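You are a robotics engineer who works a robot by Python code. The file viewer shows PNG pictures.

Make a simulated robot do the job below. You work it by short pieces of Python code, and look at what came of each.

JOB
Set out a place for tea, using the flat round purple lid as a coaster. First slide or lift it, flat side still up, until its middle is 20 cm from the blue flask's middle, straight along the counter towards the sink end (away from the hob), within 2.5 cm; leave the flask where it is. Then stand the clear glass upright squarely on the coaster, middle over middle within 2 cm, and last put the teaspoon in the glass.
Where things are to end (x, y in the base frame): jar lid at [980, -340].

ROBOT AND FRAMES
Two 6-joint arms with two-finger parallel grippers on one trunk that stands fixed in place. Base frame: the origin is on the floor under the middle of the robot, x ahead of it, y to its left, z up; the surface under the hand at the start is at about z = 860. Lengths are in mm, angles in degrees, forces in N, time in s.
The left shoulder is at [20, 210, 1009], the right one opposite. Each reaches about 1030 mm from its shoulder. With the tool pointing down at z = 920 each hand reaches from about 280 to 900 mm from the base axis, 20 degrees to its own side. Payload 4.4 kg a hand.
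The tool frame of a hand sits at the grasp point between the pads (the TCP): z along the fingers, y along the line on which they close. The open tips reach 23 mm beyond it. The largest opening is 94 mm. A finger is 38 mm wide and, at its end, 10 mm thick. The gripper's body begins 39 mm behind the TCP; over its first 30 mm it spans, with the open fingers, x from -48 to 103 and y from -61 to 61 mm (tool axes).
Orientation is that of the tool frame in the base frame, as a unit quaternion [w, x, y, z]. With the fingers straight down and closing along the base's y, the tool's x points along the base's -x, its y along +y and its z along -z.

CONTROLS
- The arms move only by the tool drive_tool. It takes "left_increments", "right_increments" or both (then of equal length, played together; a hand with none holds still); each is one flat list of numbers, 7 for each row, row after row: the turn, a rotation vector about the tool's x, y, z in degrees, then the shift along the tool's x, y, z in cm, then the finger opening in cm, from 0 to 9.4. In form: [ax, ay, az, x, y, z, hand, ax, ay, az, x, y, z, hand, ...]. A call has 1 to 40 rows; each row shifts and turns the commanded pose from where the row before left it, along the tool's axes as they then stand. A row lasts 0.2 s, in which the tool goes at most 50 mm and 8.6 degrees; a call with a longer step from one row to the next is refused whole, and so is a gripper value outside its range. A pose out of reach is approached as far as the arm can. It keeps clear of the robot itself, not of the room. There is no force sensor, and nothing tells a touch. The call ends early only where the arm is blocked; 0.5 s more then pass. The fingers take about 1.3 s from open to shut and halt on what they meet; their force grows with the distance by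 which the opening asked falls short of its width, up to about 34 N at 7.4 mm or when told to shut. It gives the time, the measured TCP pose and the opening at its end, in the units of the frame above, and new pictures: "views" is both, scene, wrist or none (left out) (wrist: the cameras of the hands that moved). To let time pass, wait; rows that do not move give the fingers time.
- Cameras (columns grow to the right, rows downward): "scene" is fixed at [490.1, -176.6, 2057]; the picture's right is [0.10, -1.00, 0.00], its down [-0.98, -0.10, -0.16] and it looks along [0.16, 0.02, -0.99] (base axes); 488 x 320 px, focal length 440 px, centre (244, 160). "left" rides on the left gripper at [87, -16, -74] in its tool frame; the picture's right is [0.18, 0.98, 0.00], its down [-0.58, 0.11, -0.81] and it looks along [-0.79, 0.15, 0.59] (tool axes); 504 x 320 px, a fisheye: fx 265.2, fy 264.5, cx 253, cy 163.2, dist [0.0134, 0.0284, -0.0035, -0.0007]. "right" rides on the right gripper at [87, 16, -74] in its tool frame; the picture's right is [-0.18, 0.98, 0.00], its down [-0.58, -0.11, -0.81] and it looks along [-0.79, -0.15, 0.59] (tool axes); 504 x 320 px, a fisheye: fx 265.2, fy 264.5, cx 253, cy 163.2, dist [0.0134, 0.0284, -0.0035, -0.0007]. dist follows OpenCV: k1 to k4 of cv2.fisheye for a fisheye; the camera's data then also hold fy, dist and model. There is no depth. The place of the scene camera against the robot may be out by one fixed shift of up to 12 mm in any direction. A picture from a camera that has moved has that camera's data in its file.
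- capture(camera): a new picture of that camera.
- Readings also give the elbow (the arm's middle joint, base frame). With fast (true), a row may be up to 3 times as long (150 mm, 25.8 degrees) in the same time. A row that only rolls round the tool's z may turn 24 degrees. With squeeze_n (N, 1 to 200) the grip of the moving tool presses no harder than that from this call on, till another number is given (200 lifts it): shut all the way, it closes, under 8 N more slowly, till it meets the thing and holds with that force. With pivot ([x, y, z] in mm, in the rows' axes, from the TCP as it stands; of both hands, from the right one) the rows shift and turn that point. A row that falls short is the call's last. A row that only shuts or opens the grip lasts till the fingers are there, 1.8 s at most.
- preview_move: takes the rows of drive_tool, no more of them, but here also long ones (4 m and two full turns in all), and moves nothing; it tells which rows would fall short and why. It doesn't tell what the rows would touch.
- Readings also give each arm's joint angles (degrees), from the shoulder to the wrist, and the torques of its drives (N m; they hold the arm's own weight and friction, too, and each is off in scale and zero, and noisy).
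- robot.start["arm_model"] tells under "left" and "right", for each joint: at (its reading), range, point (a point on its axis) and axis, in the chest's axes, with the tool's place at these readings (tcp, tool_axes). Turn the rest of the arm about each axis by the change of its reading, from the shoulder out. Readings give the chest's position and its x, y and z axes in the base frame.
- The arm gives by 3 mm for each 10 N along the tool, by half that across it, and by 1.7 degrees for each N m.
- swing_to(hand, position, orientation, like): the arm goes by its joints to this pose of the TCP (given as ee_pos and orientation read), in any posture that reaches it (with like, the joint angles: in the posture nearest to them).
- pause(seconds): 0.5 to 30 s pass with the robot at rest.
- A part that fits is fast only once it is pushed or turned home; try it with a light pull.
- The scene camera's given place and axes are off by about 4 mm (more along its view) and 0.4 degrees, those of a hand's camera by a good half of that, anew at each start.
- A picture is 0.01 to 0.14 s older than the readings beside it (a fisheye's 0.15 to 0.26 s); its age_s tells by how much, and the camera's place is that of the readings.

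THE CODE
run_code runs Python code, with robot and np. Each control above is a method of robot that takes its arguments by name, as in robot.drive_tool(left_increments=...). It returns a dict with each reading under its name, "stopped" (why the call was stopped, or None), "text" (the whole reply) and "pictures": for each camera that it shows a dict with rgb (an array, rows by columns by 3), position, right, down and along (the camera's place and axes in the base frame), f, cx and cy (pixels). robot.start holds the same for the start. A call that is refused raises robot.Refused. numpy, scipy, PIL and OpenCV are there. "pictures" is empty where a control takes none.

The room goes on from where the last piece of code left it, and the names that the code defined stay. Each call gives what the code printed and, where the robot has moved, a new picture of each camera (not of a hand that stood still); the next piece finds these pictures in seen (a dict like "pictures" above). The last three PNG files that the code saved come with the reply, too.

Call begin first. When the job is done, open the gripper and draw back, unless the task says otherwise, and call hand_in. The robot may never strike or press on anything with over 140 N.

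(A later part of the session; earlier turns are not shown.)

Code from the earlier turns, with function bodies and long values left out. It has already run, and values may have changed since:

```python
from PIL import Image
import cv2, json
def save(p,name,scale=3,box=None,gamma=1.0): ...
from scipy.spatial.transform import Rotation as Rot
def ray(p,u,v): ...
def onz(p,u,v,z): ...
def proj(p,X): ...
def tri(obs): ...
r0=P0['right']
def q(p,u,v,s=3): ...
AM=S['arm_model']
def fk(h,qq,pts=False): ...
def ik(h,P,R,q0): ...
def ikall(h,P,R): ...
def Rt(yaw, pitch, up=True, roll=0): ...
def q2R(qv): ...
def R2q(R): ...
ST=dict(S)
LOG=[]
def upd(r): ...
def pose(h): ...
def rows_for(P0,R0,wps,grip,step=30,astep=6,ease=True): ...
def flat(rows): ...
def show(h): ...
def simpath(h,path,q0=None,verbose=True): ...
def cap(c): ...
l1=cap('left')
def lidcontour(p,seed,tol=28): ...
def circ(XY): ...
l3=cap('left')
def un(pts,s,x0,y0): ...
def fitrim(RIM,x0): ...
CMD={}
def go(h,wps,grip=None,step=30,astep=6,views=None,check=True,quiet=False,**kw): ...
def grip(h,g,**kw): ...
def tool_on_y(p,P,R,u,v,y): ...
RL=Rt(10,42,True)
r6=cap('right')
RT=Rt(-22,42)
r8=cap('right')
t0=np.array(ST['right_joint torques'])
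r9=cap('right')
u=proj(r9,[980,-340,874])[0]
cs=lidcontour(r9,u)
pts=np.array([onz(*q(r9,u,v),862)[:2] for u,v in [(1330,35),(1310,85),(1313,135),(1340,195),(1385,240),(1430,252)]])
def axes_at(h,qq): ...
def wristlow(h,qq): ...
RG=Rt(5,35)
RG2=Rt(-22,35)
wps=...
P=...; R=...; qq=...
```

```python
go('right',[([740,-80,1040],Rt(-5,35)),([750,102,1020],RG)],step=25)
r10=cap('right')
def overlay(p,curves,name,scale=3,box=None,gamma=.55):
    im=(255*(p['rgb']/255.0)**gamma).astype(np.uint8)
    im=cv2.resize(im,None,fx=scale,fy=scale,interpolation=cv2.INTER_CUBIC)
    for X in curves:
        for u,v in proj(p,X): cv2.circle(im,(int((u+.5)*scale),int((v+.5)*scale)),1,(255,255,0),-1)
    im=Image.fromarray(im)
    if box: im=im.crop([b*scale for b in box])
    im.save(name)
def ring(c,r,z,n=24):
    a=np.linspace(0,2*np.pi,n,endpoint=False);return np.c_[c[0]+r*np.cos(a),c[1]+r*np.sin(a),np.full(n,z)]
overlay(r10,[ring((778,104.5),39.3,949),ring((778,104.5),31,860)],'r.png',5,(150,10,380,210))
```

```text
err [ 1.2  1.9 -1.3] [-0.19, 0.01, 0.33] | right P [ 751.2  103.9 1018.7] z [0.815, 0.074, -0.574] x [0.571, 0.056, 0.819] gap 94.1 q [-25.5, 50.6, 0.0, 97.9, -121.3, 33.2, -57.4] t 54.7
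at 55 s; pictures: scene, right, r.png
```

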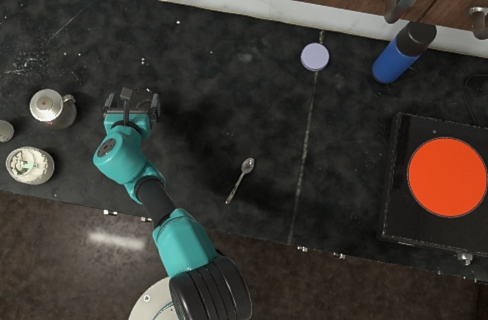

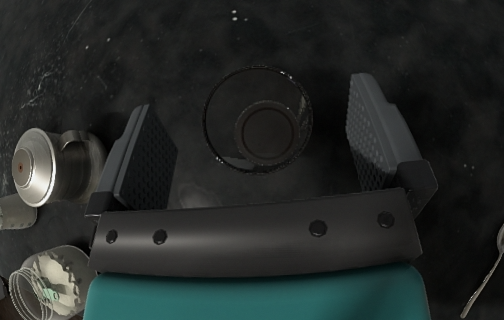

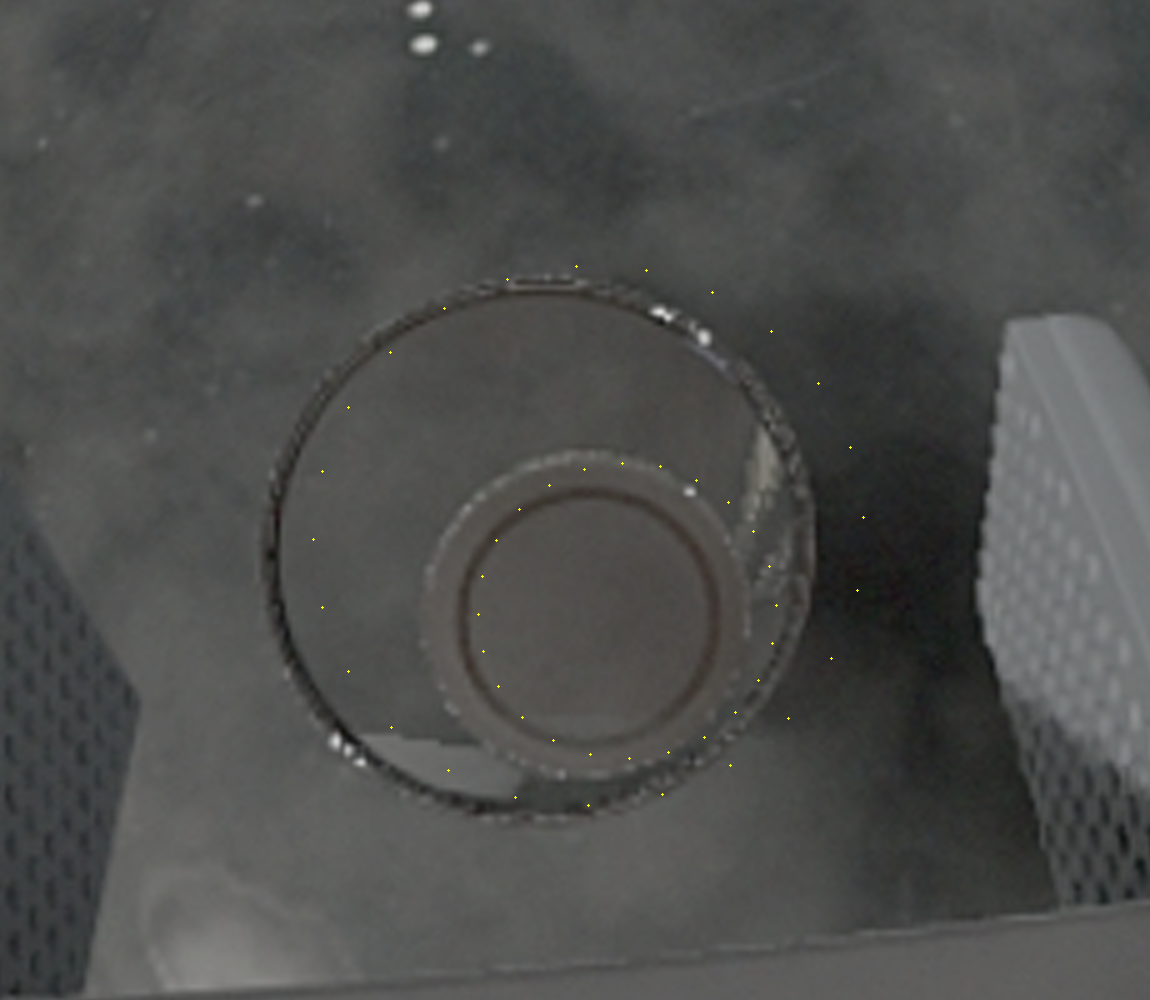

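```python
rimpts=un([(263,552),(290,425),(370,332),(540,277),(700,330),(780,410),(816,550),(780,680),(680,780),(540,825),(400,795),(300,695)],5,150,10)
for z in (945,949,953): print(z,circ(np.array([onz(r10,u,v,z)[:2] for u,v in rimpts])))
print('floor',circ(np.array([onz(r10,u,v,868)[:2] for u,v in un([(462,617),(500,523),(590,490),(680,527),(717,617),(680,710),(590,745),(500,708)],5,150,10)])))
print('speck',onz(r10,*un([(423,44)],5,150,10)[0],860), onz(l3,*un([(635,621)],6,150,30)[0],860), onz(l1,*un([(566,781)],6,150,30)[0],860),onz(r0,*un([(233,593)],8,380,40)[0],860))
# held lid in r6
pts=np.array([onz(*q(r6,u,v,2),874)[:2] for u,v in [(374,270),(415,168),(517,125),(620,168),(661,268),(620,368),(420,372)]]);c,r,e=circ(pts);print(c,r,e)
print('in tool-ish',RL.T@(np.r_[c,874]-[587.4,151.9,888.6]))
```

```text
945 (array([776.8, 112.7]), np.float64(40.844845674777964), np.float64(0.36371744202262696))
949 (array([776.1, 112.1]), np.float64(39.96928628196873), np.float64(0.35592071229013816))
953 (array([775.3, 111.6]), np.float64(39.0937268891585), np.float64(0.34812398255764443))
floor (array([775.7, 111.5]), np.float64(26.023271914565285), np.float64(0.2935205222368924))
speck [915.6 147.1 860. ] [915.1 137.7 860. ] [913.6 137.1 860. ] [918.6 135.3 860. ]
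[593.  152.3] 36.14586645840064 0.10131050271088958
in tool-ish [-7.1  0.6 13.9]
at 55 s; pictures: none, as the robot has not moved
```

```python
print(r10['age_s'])
upd(robot.pause(seconds=0.6));show('right')
r11=cap('right');print(r11['position'],r10['position'])
overlay(r11,[ring((778,104.5),39.3,949),ring((778,104.5),31,860)],'r.png',5,(150,10,380,210))
```

```text
0.246
right P [ 751.2  103.5 1018.6] z [0.815, 0.074, -0.574] x [0.571, 0.056, 0.819] gap 94.1 q [-25.4, 50.6, 0.0, 98.0, -121.5, 33.2, -57.3] t 55.3
[ 740.7   85.6 1130.8] [ 741.2   87.  1131.6]
at 55 s; pictures: scene, r.png
```

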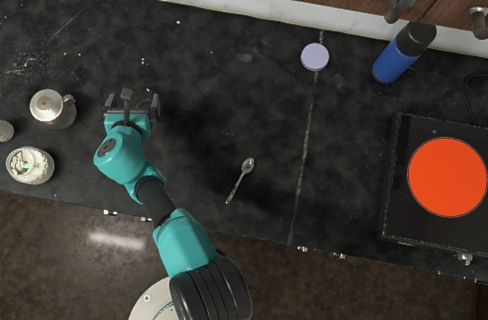

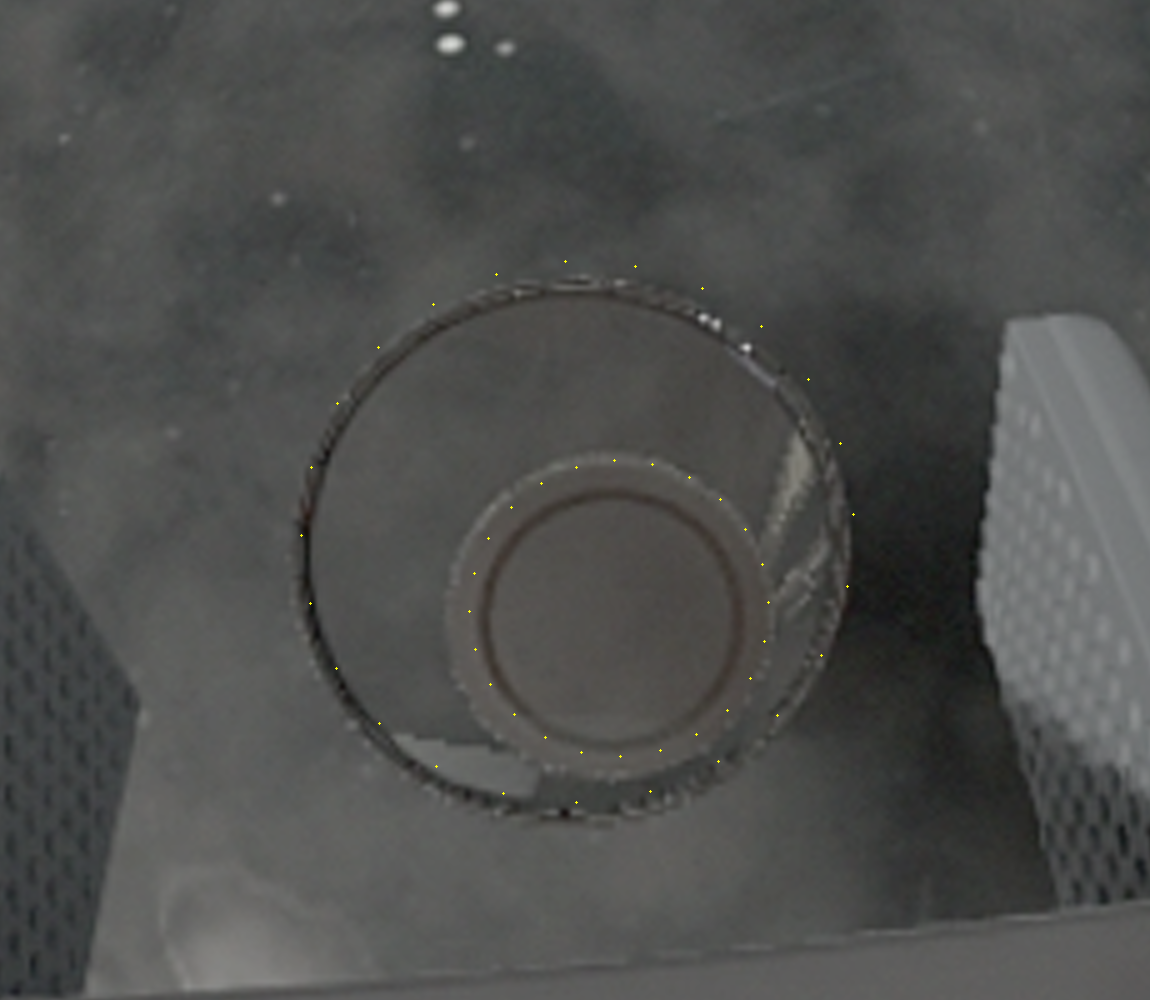

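```python
def cap(c,wait=True):
    if wait: upd(robot.pause(seconds=0.5))
    r=robot.capture(camera=c);p=r['pictures'][c];LOG.append((c,p));return p
rimpts=un([(298,552),(325,425),(405,332),(575,277),(735,330),(815,410),(852,550),(815,680),(715,780),(575,826),(435,795),(335,695)],5,150,10)
print(circ(np.array([onz(r11,u,v,949)[:2] for u,v in rimpts])))
go('right',[([762,103,985],RG)],step=15,quiet=True)
r12=cap('right')
overlay(r12,[ring((775.5,105),40,949),ring((775.5,105),31,860)],'r.png',4,(110,10,400,230))
```

```text
(array([775.2, 105.3]), np.float64(39.596869686808745), np.float64(0.34284739347598575))
err [ 1.   1.2 -0.2] [-0.19, 0.01, 0.33] | [763.  104.2 984.8] 94.1 [-12.78, -31.72, -0.16, -10.47, -0.12, 0.64, 0.02]
at 57 s; pictures: scene, right, r.png
```

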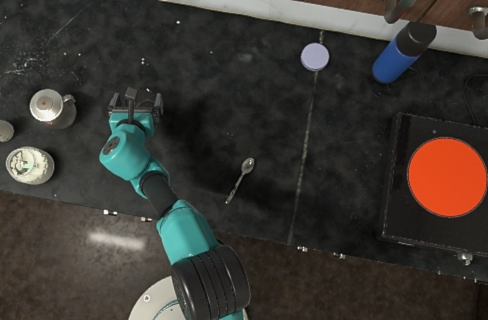

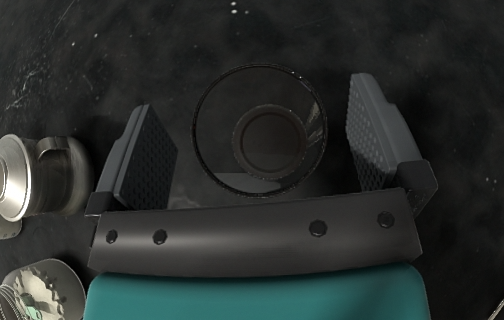

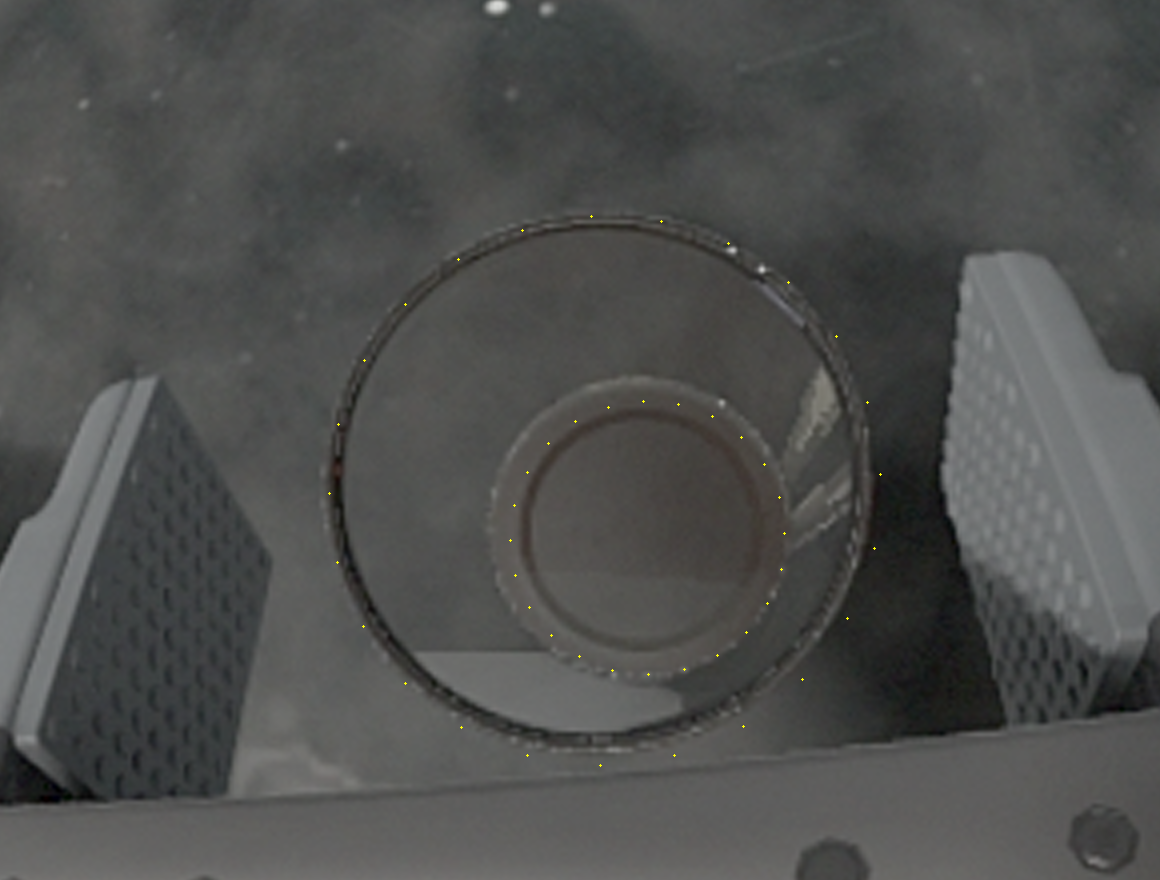

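```python
go('right',[([764,103.8,955],RG)],step=10,quiet=True)
go('right',[([765.5,104,936],RG)],step=7,quiet=True)
r13=cap('right')
overlay(r13,[ring((776.3,105.5),39.4,949),ring((776.3,105.5),31,860)],'r.png',4,(110,10,400,230))
```

```text
err [ 0.2  0.7 -1.1] [-0.14, 0.02, 0.23] | [764.2 104.5 953.9] 94.1 [-13.13, -31.9, 0.0, -10.31, -0.12, 0.63, 0.1]
err [ 1.   1.1 -1. ] [-0.19, 0.01, 0.33] | [766.5 105.1 935. ] 94.1 [-12.86, -31.8, 0.14, -9.83, -0.1, 0.79, 0.04]
at 60 s; pictures: scene, right, r.png
```

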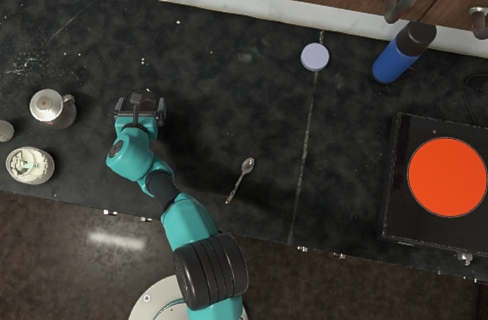

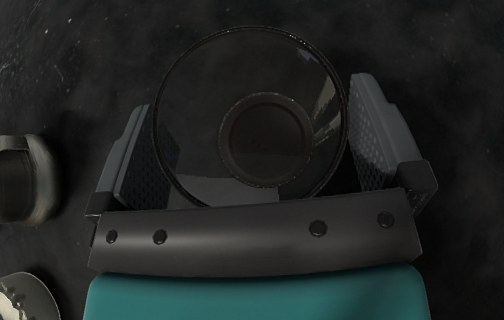

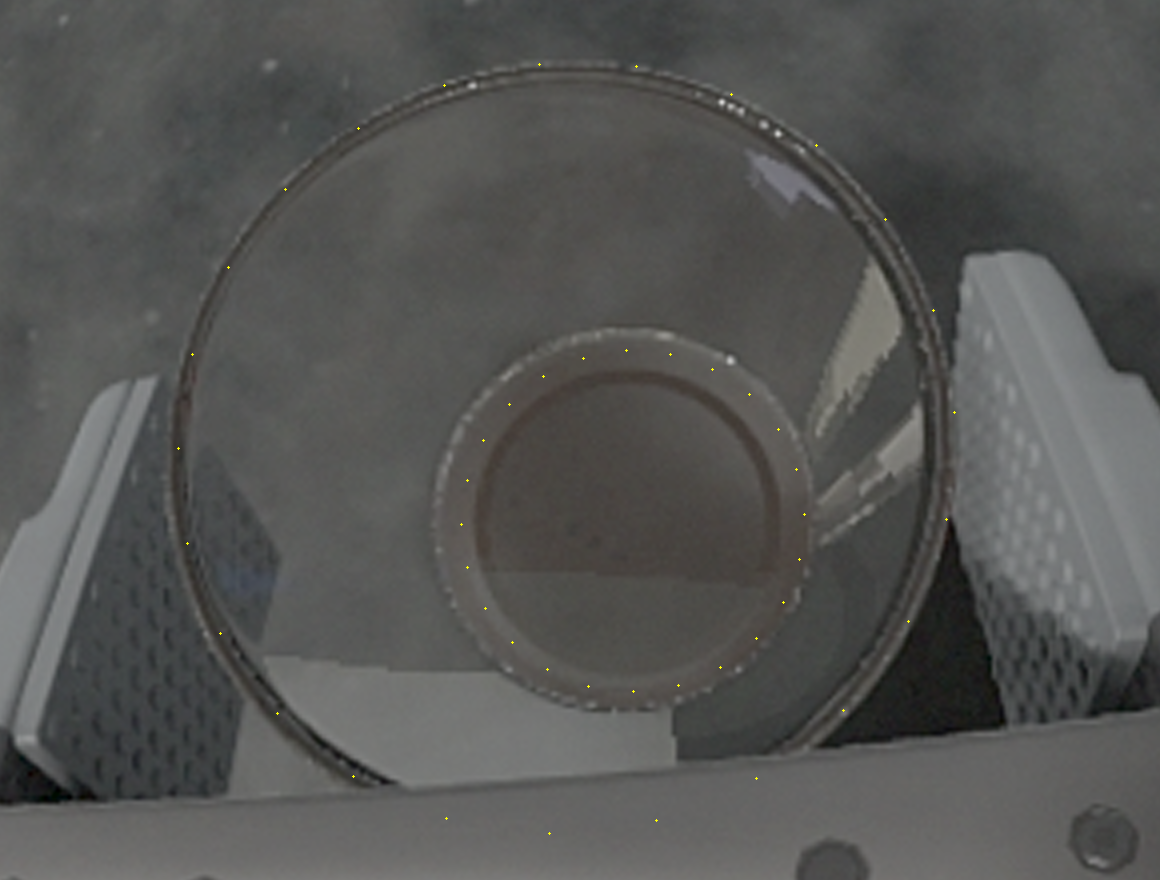

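```python
grip('right',0,squeeze_n=20)
r14=cap('right')
go('right',[([765.5,104,962],RG)],step=8,quiet=True)
r15=cap('right')
save(r14,'a.png',4,(110,10,400,230),.55);save(r15,'b.png',4,(110,10,400,230),.55)
```

```text
gap 79.0 [766.5 105.  935.1]
err [0.4 1.2 0.2] [-0.14, 0.17, 0.23] | [765.9 105.2 962.2] 79.0 [-13.78, -33.65, -0.12, -10.94, -0.34, 0.95, 0.1]
at 64 s; pictures: scene, right, a.png, b.png
```

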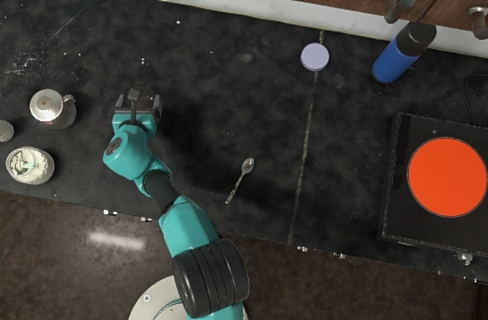

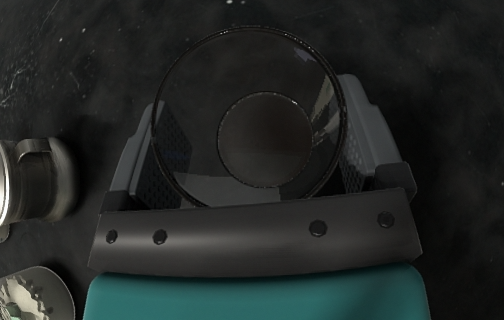

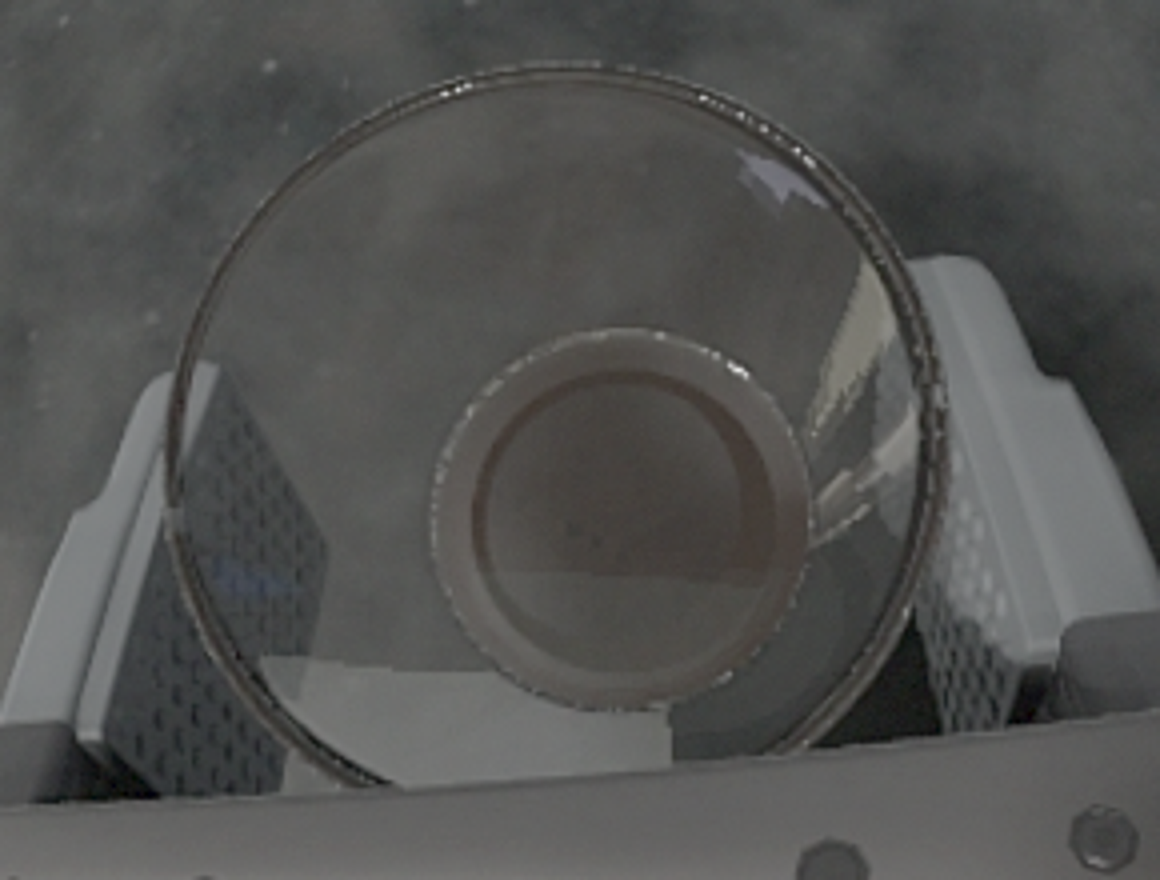

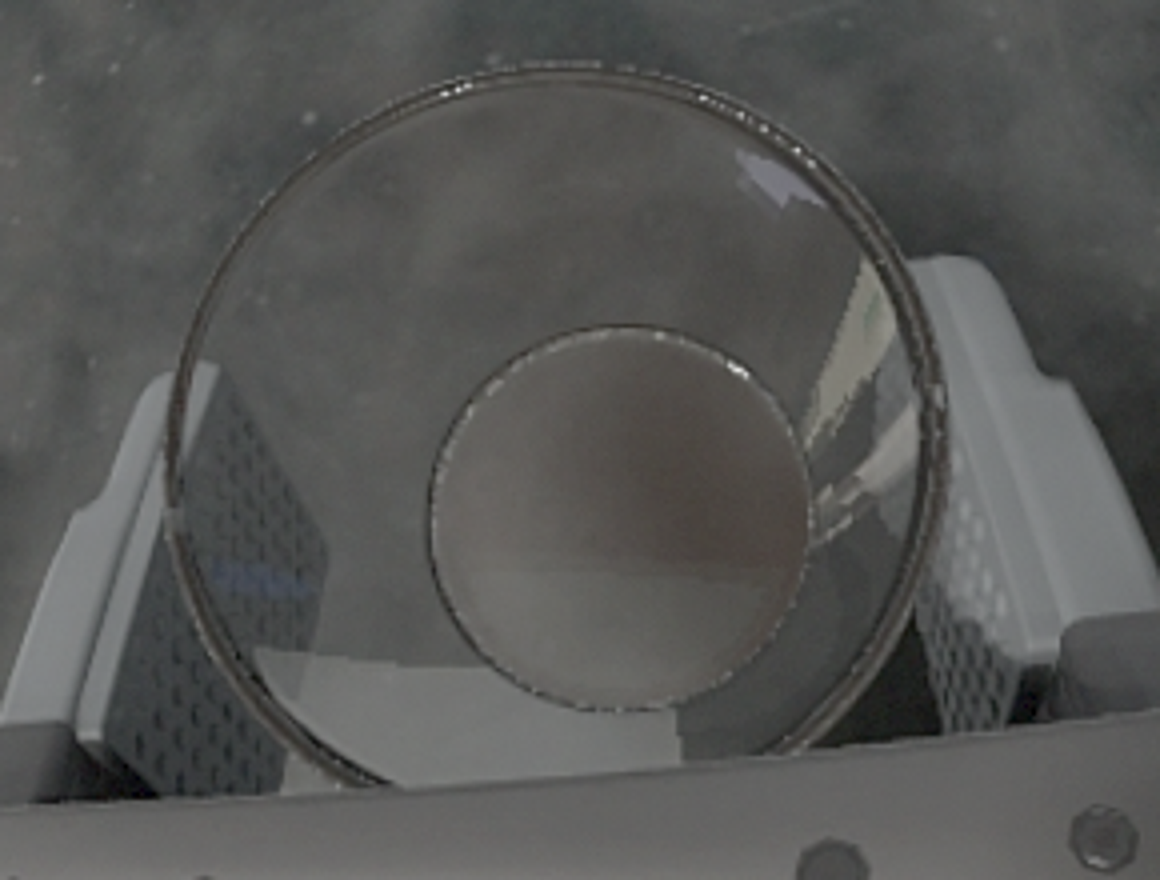

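```python
go('right',[([765,100,995],RG),([790,-120,995],Rt(-10,35)),([850,-280,995],RG2)],step=22,astep=4)
go('right',[([940,-326,985],RG2),([969.7,-338.2,972],RG2)],step=14)
r16=cap('right')
P,R=pose('right');gc=P+R@(RG.T@(np.array([776.3,105.8,860])-[766.3,105,935.3]));print('glass base',gc)
overlay(r16,[ring((979.3,-341.5),37.5,874),ring(gc,33,gc[2]+5)],'r.png',4,(110,10,400,230))
```

```text
err [ 0.6  0.2 -0.6] [0.01, 0.04, 0.03] | right P [ 850.6 -279.8  994.4] z [0.759, -0.306, -0.574] x [0.533, -0.215, 0.819] gap 78.9 q [1.7, 46.8, 0.0, 90.4, -120.6, 32.4, -61.2] t 68.9
err [ 0.7  0.6 -0.4] [0.01, 0.04, 0.03] | right P [ 970.4 -337.6  971.6] z [0.759, -0.306, -0.574] x [0.533, -0.215, 0.819] gap 78.9 q [3.3, 64.1, 0.0, 54.8, -90.1, 26.1, -97.0] t 71.9
glass base [ 979.4 -341.4  896.3]
at 72 s; pictures: scene, right, r.png
```

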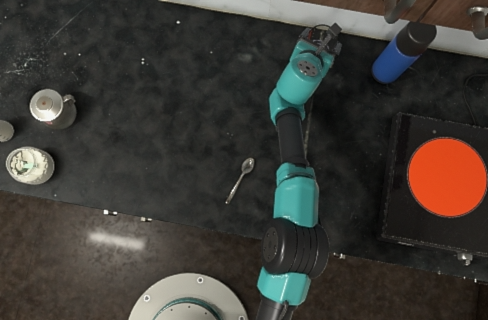

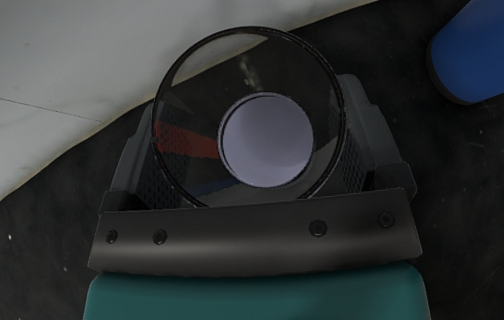

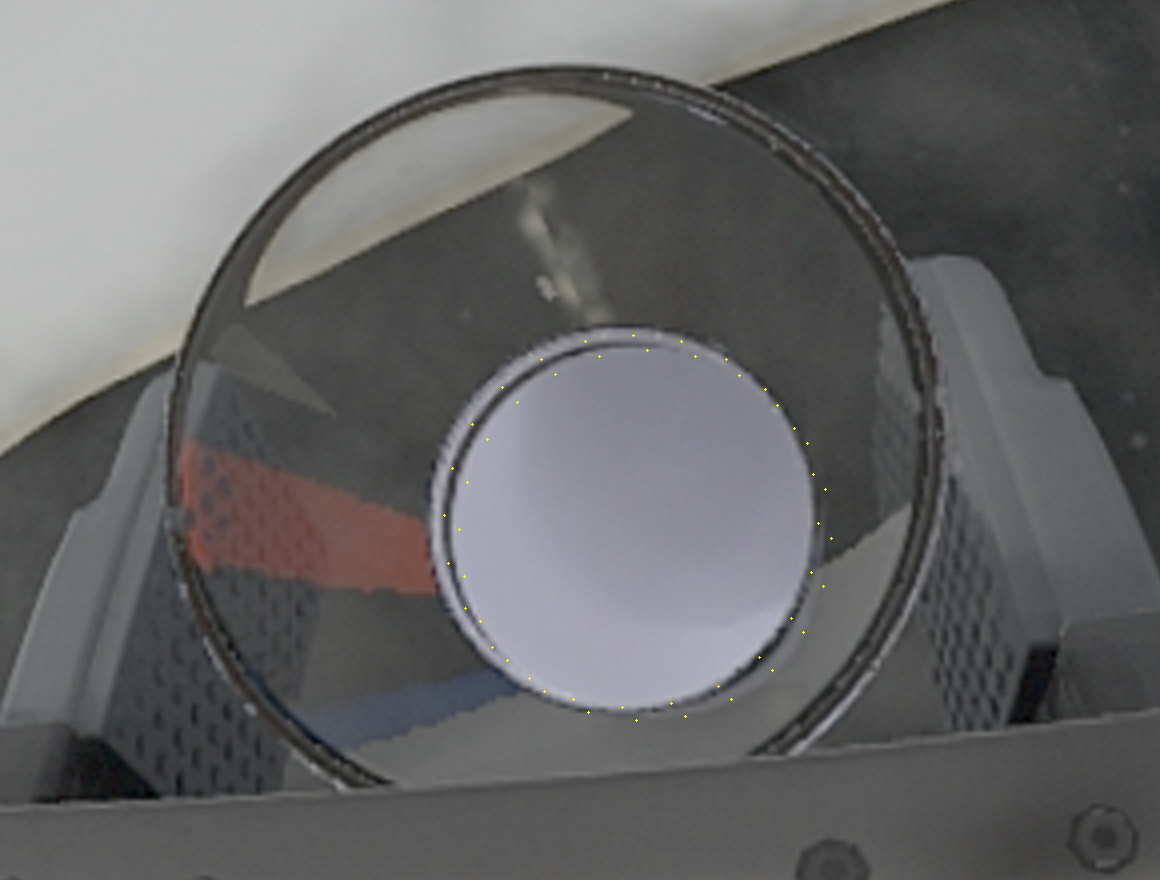

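```python
go('right',[([969.7,-338.2,959],RG2)],step=6,quiet=True)
go('right',[([969.7,-338.2,956],RG2)],quiet=True)
t0=np.array(ST['right_joint torques'])
for z in (954,952.5,951,949.5,948,946.5):
    go('right',[([969.7,-338.2,z],RG2)],quiet=True)
    t=np.array(ST['right_joint torques'])
    if t[1]-t0[1]>2.2: print('touch',z);break
r17=cap('right');save(r17,'a.png',4,(110,10,400,230),.55)
```

```text
err [ 0.3 -0.2 -1.7] [0.01, 0.04, 0.03] | [ 970.  -338.4  957.3] 78.9 [-16.68, -40.7, -0.17, -13.21, -0.94, -0.14, 0.08]
err [ 0.6  0.9 -0.2] [-0.05, 0.05, 0.13] | [ 970.3 -337.3  955.8] 78.9 [-17.03, -40.45, 0.17, -13.0, -0.84, 0.06, 0.09]
err [0.7 1.1 0.2] [0.05, 0.03, 0.19] | [ 970.4 -337.1  954.2] 78.9 [-16.91, -40.44, 0.17, -13.73, -0.9, -0.09, 0.11]
err [-1.   0.6 -0.6] [0.01, 0.04, 0.03] | [ 968.7 -337.6  951.9] 78.9 [-16.86, -40.28, -0.29, -13.35, -0.92, -0.09, 0.14]
err [-1.   0.1 -1.1] [0.01, 0.04, 0.03] | [ 968.7 -338.1  949.9] 78.9 [-16.52, -40.0, 0.18, -13.64, -0.89, -0.13, 0.16]
err [-0.2  0.8  0.3] [0.01, 0.04, 0.03] | [ 969.5 -337.4  949.8] 78.9 [-16.38, -39.82, -0.02, -13.43, -0.87, -0.11, 0.11]
err [-0.2  0.8  1.3] [-0.05, 0.05, 0.13] | [ 969.5 -337.4  949.3] 78.9 [-15.11, -37.98, 0.17, -11.35, -0.56, -0.04, 0.13]
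touch 948
at 77 s; pictures: scene, right, a.png
```

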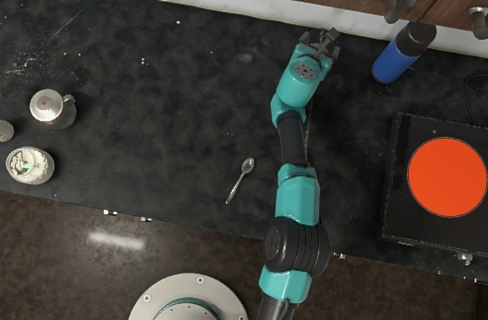

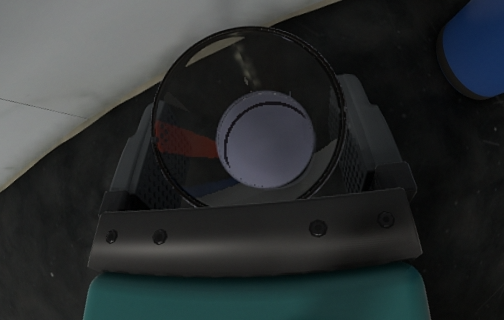

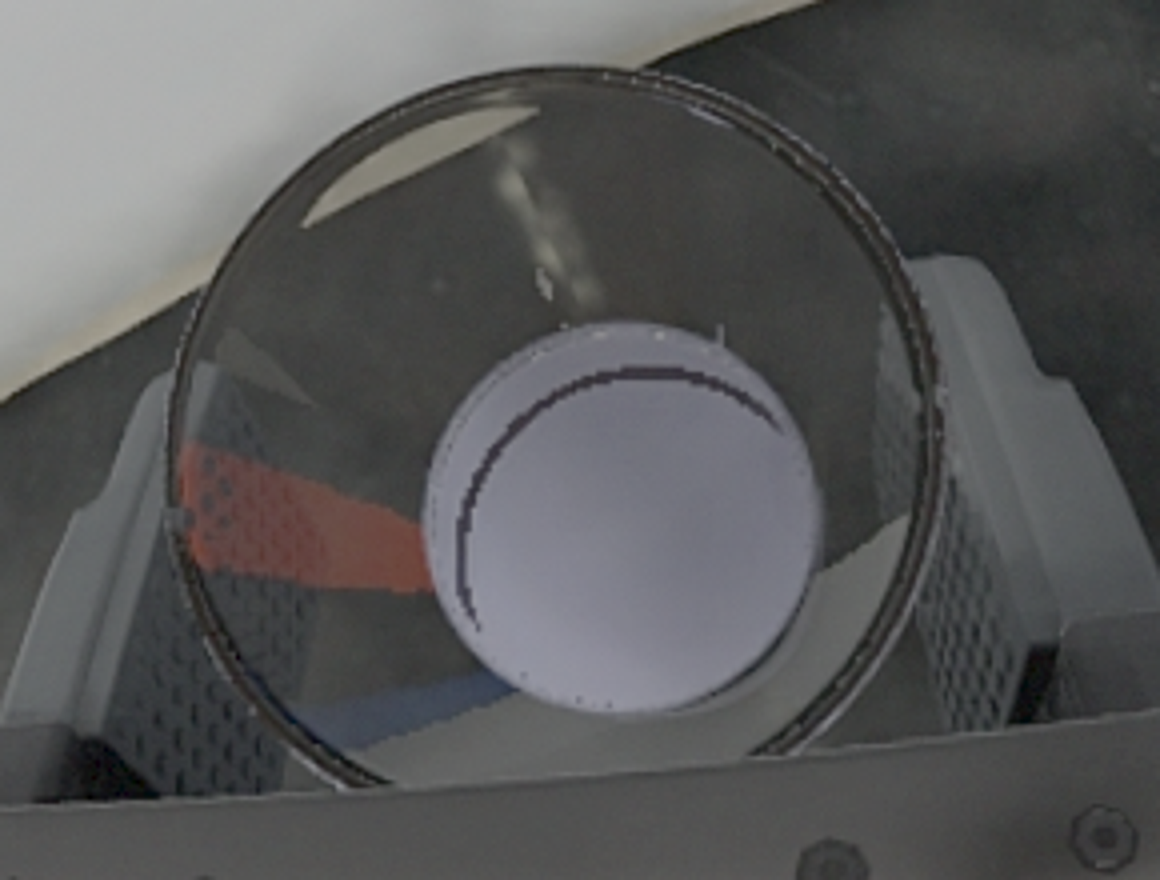

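```python
grip('right',9.4)
go('right',[([963,-335.5,975],RG2),([958,-333.5,1010],RG2)],step=10)
r18=cap('right')
overlay(r18,[ring((979.3,-341.5),37.5,874),ring((979.3,-341.5),39.5,963)],'a.png',4,(110,10,400,230))
go('right',[([860,-292,1040],RG2)],step=20)
r19=cap('right');s2=cap('scene',False)
overlay(r19,[ring((979.3,-341.5),37.5,874),ring((979.3,-341.5),39.5,963)],'b.png',5,(150,0,380,130))
save(s2,'s.png',8,(280,10,360,90),.6)
```

```text
gap 94.0 [ 969.8 -338.5  947.4]
err [-0.9  0.2 -0.6] [-0.05, 0.05, 0.13] | right P [ 957.1 -333.3 1009.4] z [0.76, -0.306, -0.574] x [0.533, -0.213, 0.819] gap 94.0 q [2.1, 59.9, 0.0, 58.6, -88.9, 27.2, -97.7] t 80.1
err [-0.2  0.3 -1. ] [-0.08, -0.1, 0.12] | right P [ 859.8 -291.7 1039. ] z [0.761, -0.306, -0.572] x [0.531, -0.213, 0.82] gap 94.0 q [0.6, 44.9, 0.0, 87.3, -112.0, 31.0, -70.4] t 82.5
at 83 s; pictures: scene, right, a.png, b.png, s.png
```

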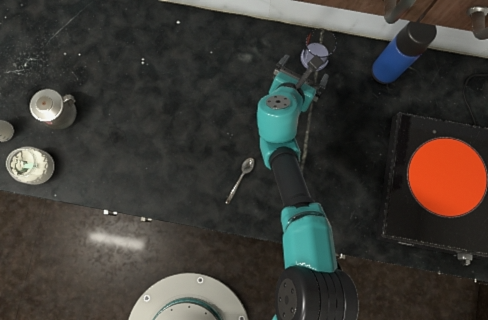

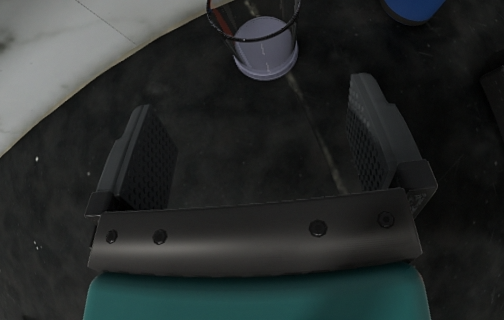

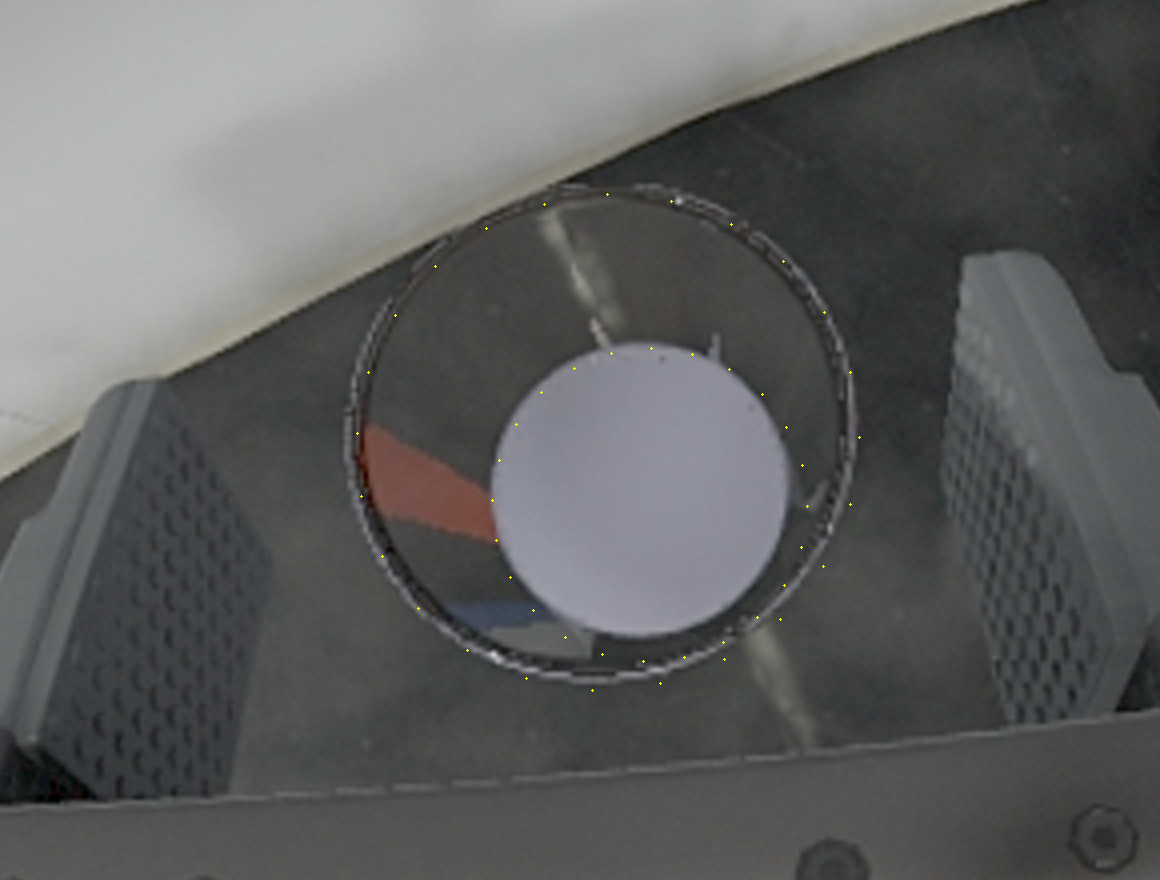

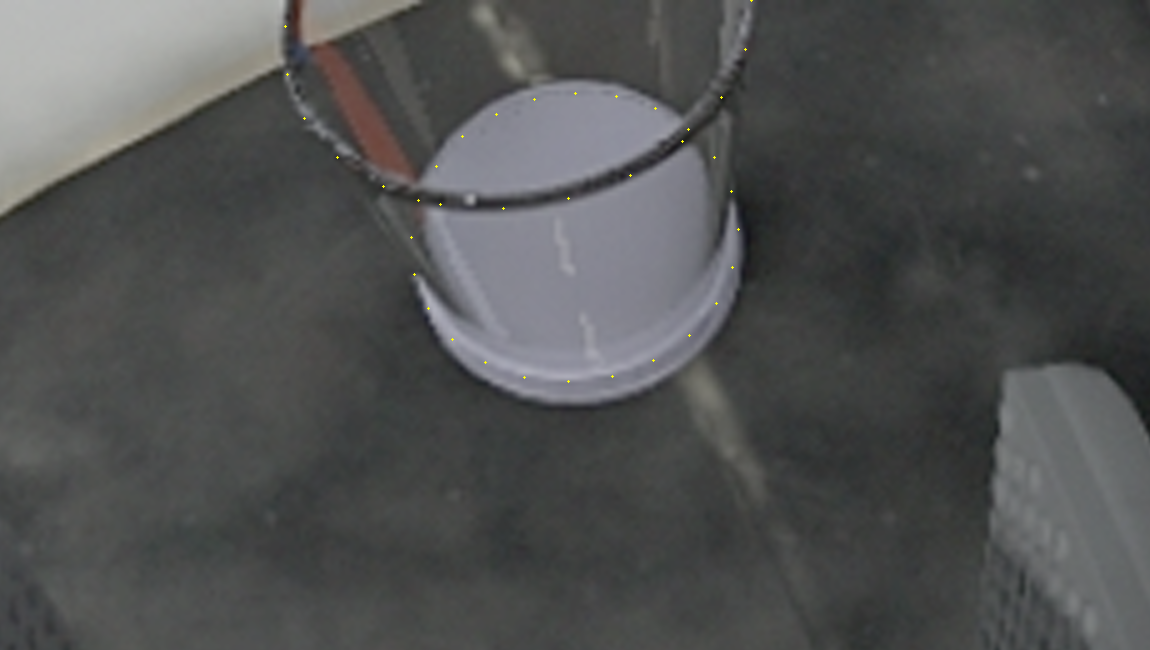

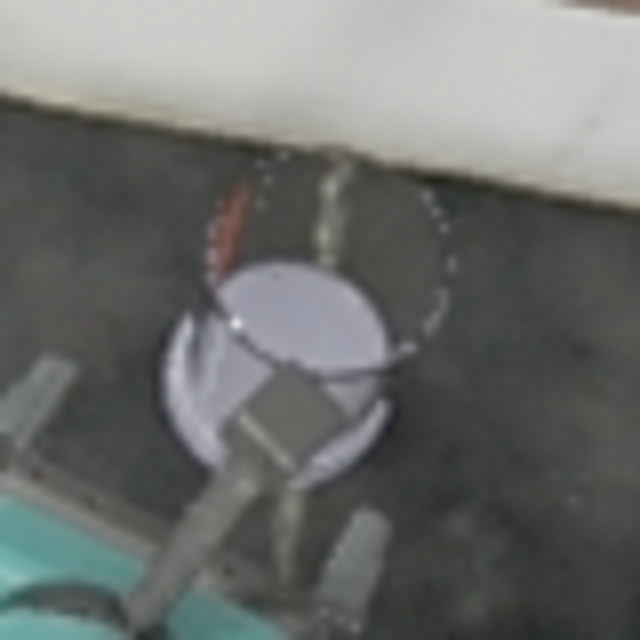

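```python
go('right',[([720,-220,1040],Rt(-20,40)),([610,-160,1000],Rt(-20,42))],step=25)
r20=cap('right');save(r20,'r.png',4,(110,10,400,230),.55)
print(wristlow('right',ST['right_joint angles']))
```

```text
err [ 1.3 -1.   1.3] [0.07, -0.09, -0.02] | right P [ 611.3 -161.  1001.3] z [0.699, -0.254, -0.668] x [0.628, -0.23, 0.744] gap 94.0 q [-10.4, 29.4, 0.0, 131.2, -123.6, 44.8, -41.7] t 86.4
(1016, array([ 441.2, -154.2, 1083.5]))
at 87 s; pictures: scene, right, r.png
```

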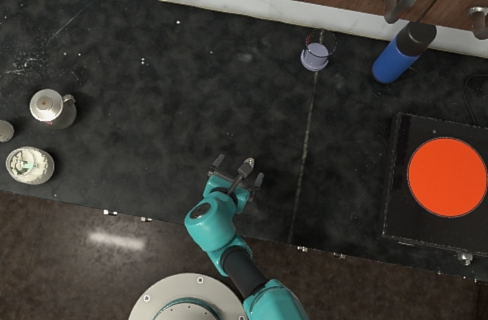

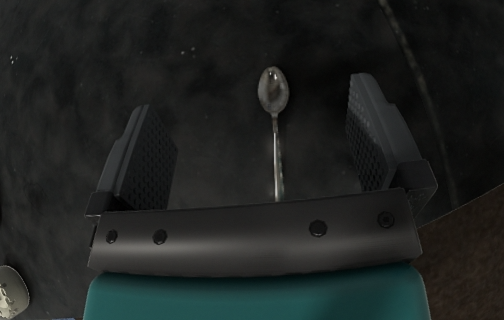

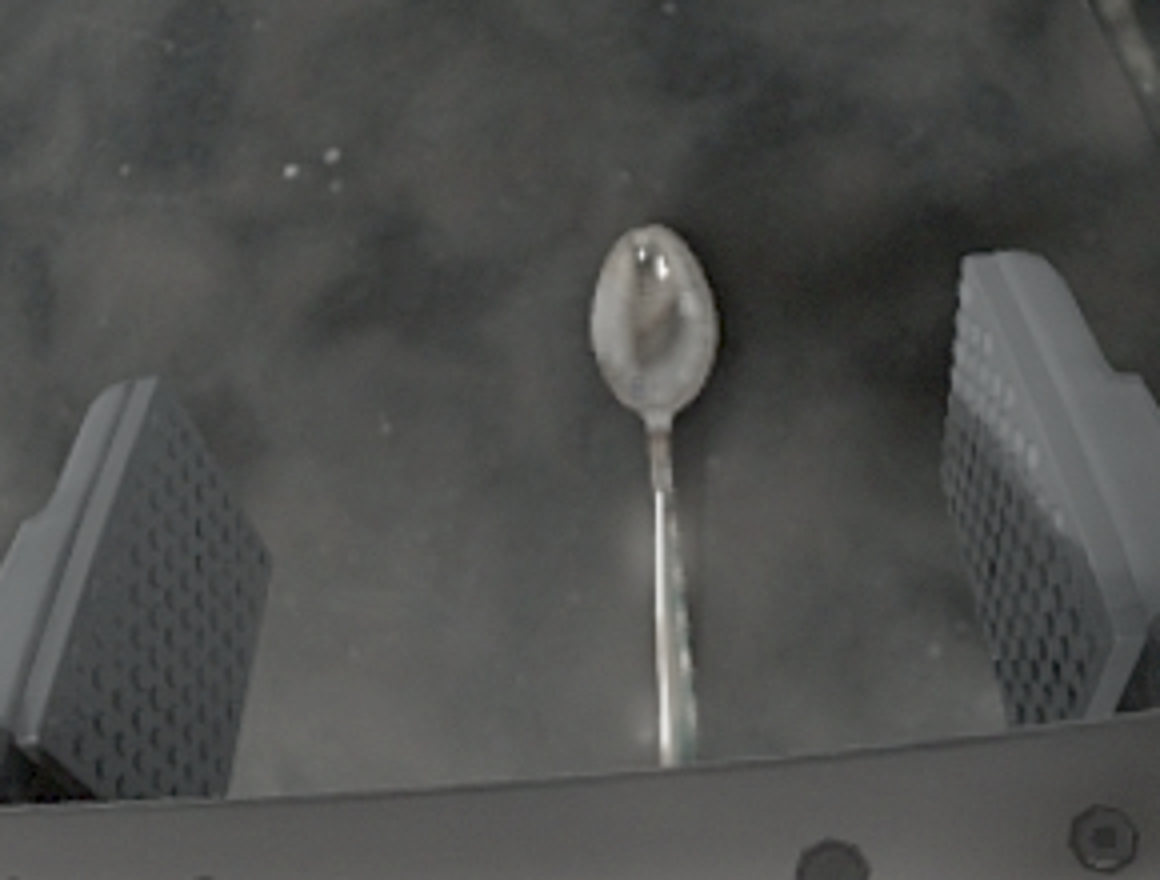

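```python
go('right',[([600,-150,1090],Rt(-15,42)),([600,-150,1100.],Rt(-30,90,True)),([590,-200,1080.],Rt(67,90,False))],astep=7)
go('right',[([583,-215,915.],Rt(67,90,False))],step=25)
r21=cap('right');save(r21,'r.png',4,(110,10,400,230),.55)
```

```text
err [-0.2  0.1 -1.9] [-0.19, -0.13, -0.16] | right P [ 589.8 -199.9 1078.1] z [0.002, -0.003, -1.0] x [-0.393, -0.919, 0.002] gap 94.0 q [-15.9, 25.8, 0.0, 102.3, -22.7, 59.7, -38.1] t 92.7
err [-1.8 -1.5 -0.6] [-0.19, -0.13, -0.1] | right P [ 581.2 -216.5  914.4] z [0.002, -0.003, -1.0] x [-0.392, -0.92, 0.002] gap 94.0 q [-8.4, 35.1, 0.0, 114.4, -33.4, 38.5, -30.8] t 94.8
at 95 s; pictures: scene, right, r.png
```

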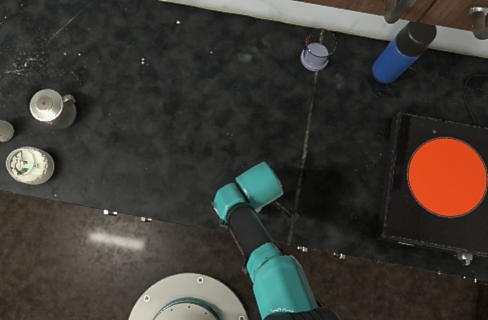

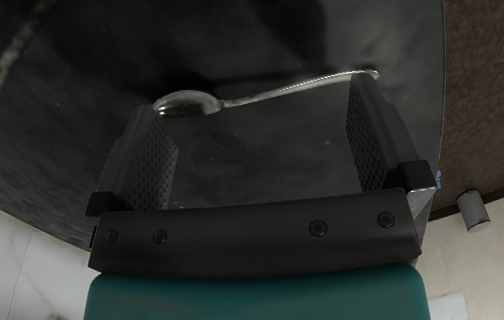

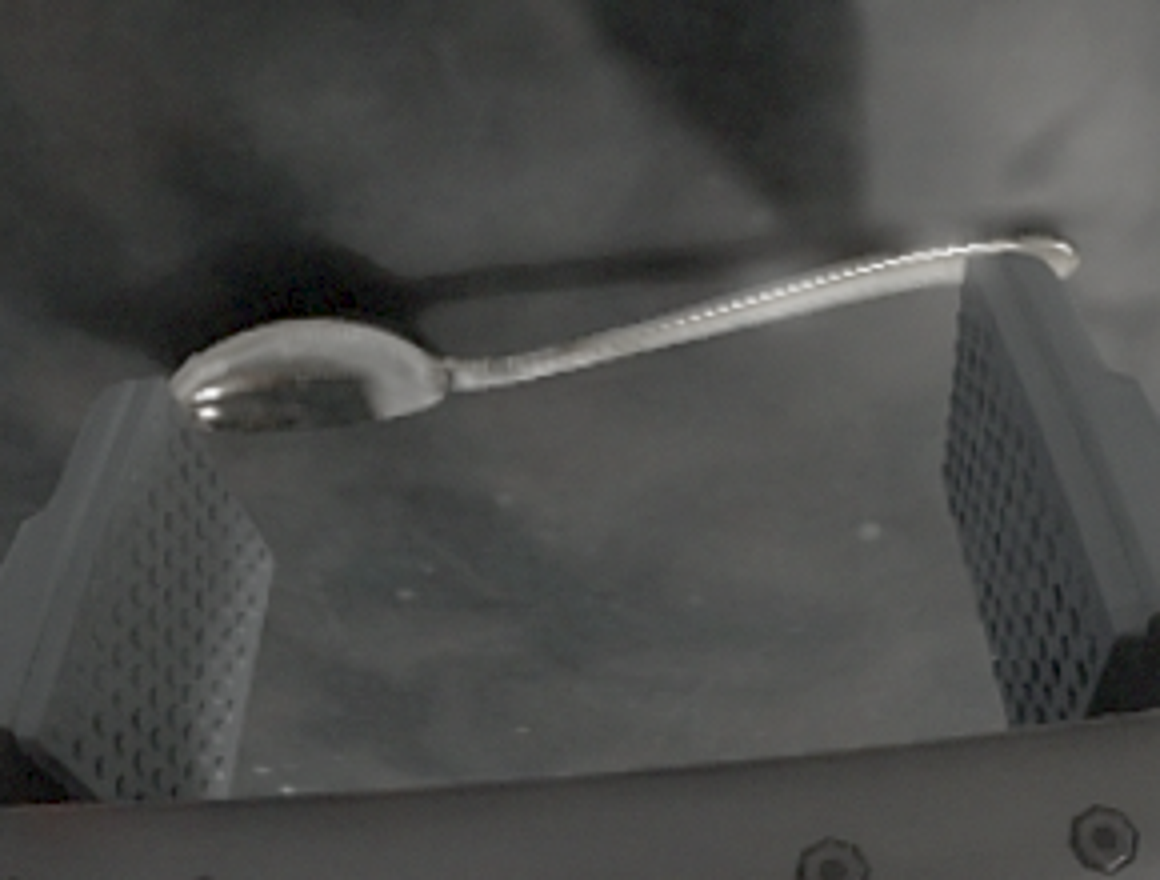

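```python
U=lambda p,u,v:(p,*un([(u,v)],4,110,10)[0])
tip=tri([U(r20,652,224),U(r21,168,385)]);neck=tri([U(r20,658,428),U(r21,452,374)]);print(tip,neck)
a=onz(*U(r20,652,224),868);b=onz(*U(r20,679,755),866);d=(a-b)[:2];d/=np.linalg.norm(d);print(a,b,np.degrees(np.arctan2(d[1],d[0])))
n=np.array([-d[1],d[0],0])
for u,v in [(168,385),(452,374),(550,363),(650,337),(750,309),(850,284),(950,265),(1030,252),(1078,258)]:
    o,dd=ray(*U(r21,u,v));X=o+dd*((a-o)@n)/(dd@n);print(X,round((a-X)[:2]@d,1))
print('speck',tri([U(r20,934,650),U(r21,712,183)]),tri([U(r20,386,428),U(r21,406,595)]))
go('right',[([583,-205,950.],None),([545,-140,940.],Rt(-23,90,False))],astep=7)
r22=cap('right');save(r22,'r.png',4,(110,0,400,230),.55)
```

```text
(array([ 696.3, -205.8,  802.3]), [8.1, 8.1]) (array([ 637.7, -175.1,  808.6]), [3.7, 3.7])
[ 673.5 -195.   868. ] [ 558.2 -143.5  866. ] -24.060414331849287
[ 706.3 -209.6  798.3] -35.9
[ 638.7 -179.4  812. ] 38.1
[ 618.8 -170.6  812.8] 59.8
[ 599.  -161.7  808. ] 81.6
[ 578.6 -152.6  802. ] 103.9
[ 557.3 -143.1  796.2] 127.2
[ 535.1 -133.2  791.8] 151.5
[ 516.4 -124.8  788.5] 172.0
[ 506.4 -120.4  791.8] 182.9
speck (array([ 555.9, -212.6,  855.4]), [4.5, 4.5]) (array([ 682.7, -116. ,  817.3]), [17.3, 17.3])
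err [ 0.1  0.2 -0.1] [0.02, 0.11, 0.04] | right P [ 545.1 -139.8  939.9] z [-0.002, 0.0, -1.0] x [-0.921, 0.39, 0.002] gap 94.0 q [-17.5, 33.2, 0.0, 119.2, -31.9, 38.3, 67.5] t 98.9
at 99 s; pictures: scene, right, r.png
```

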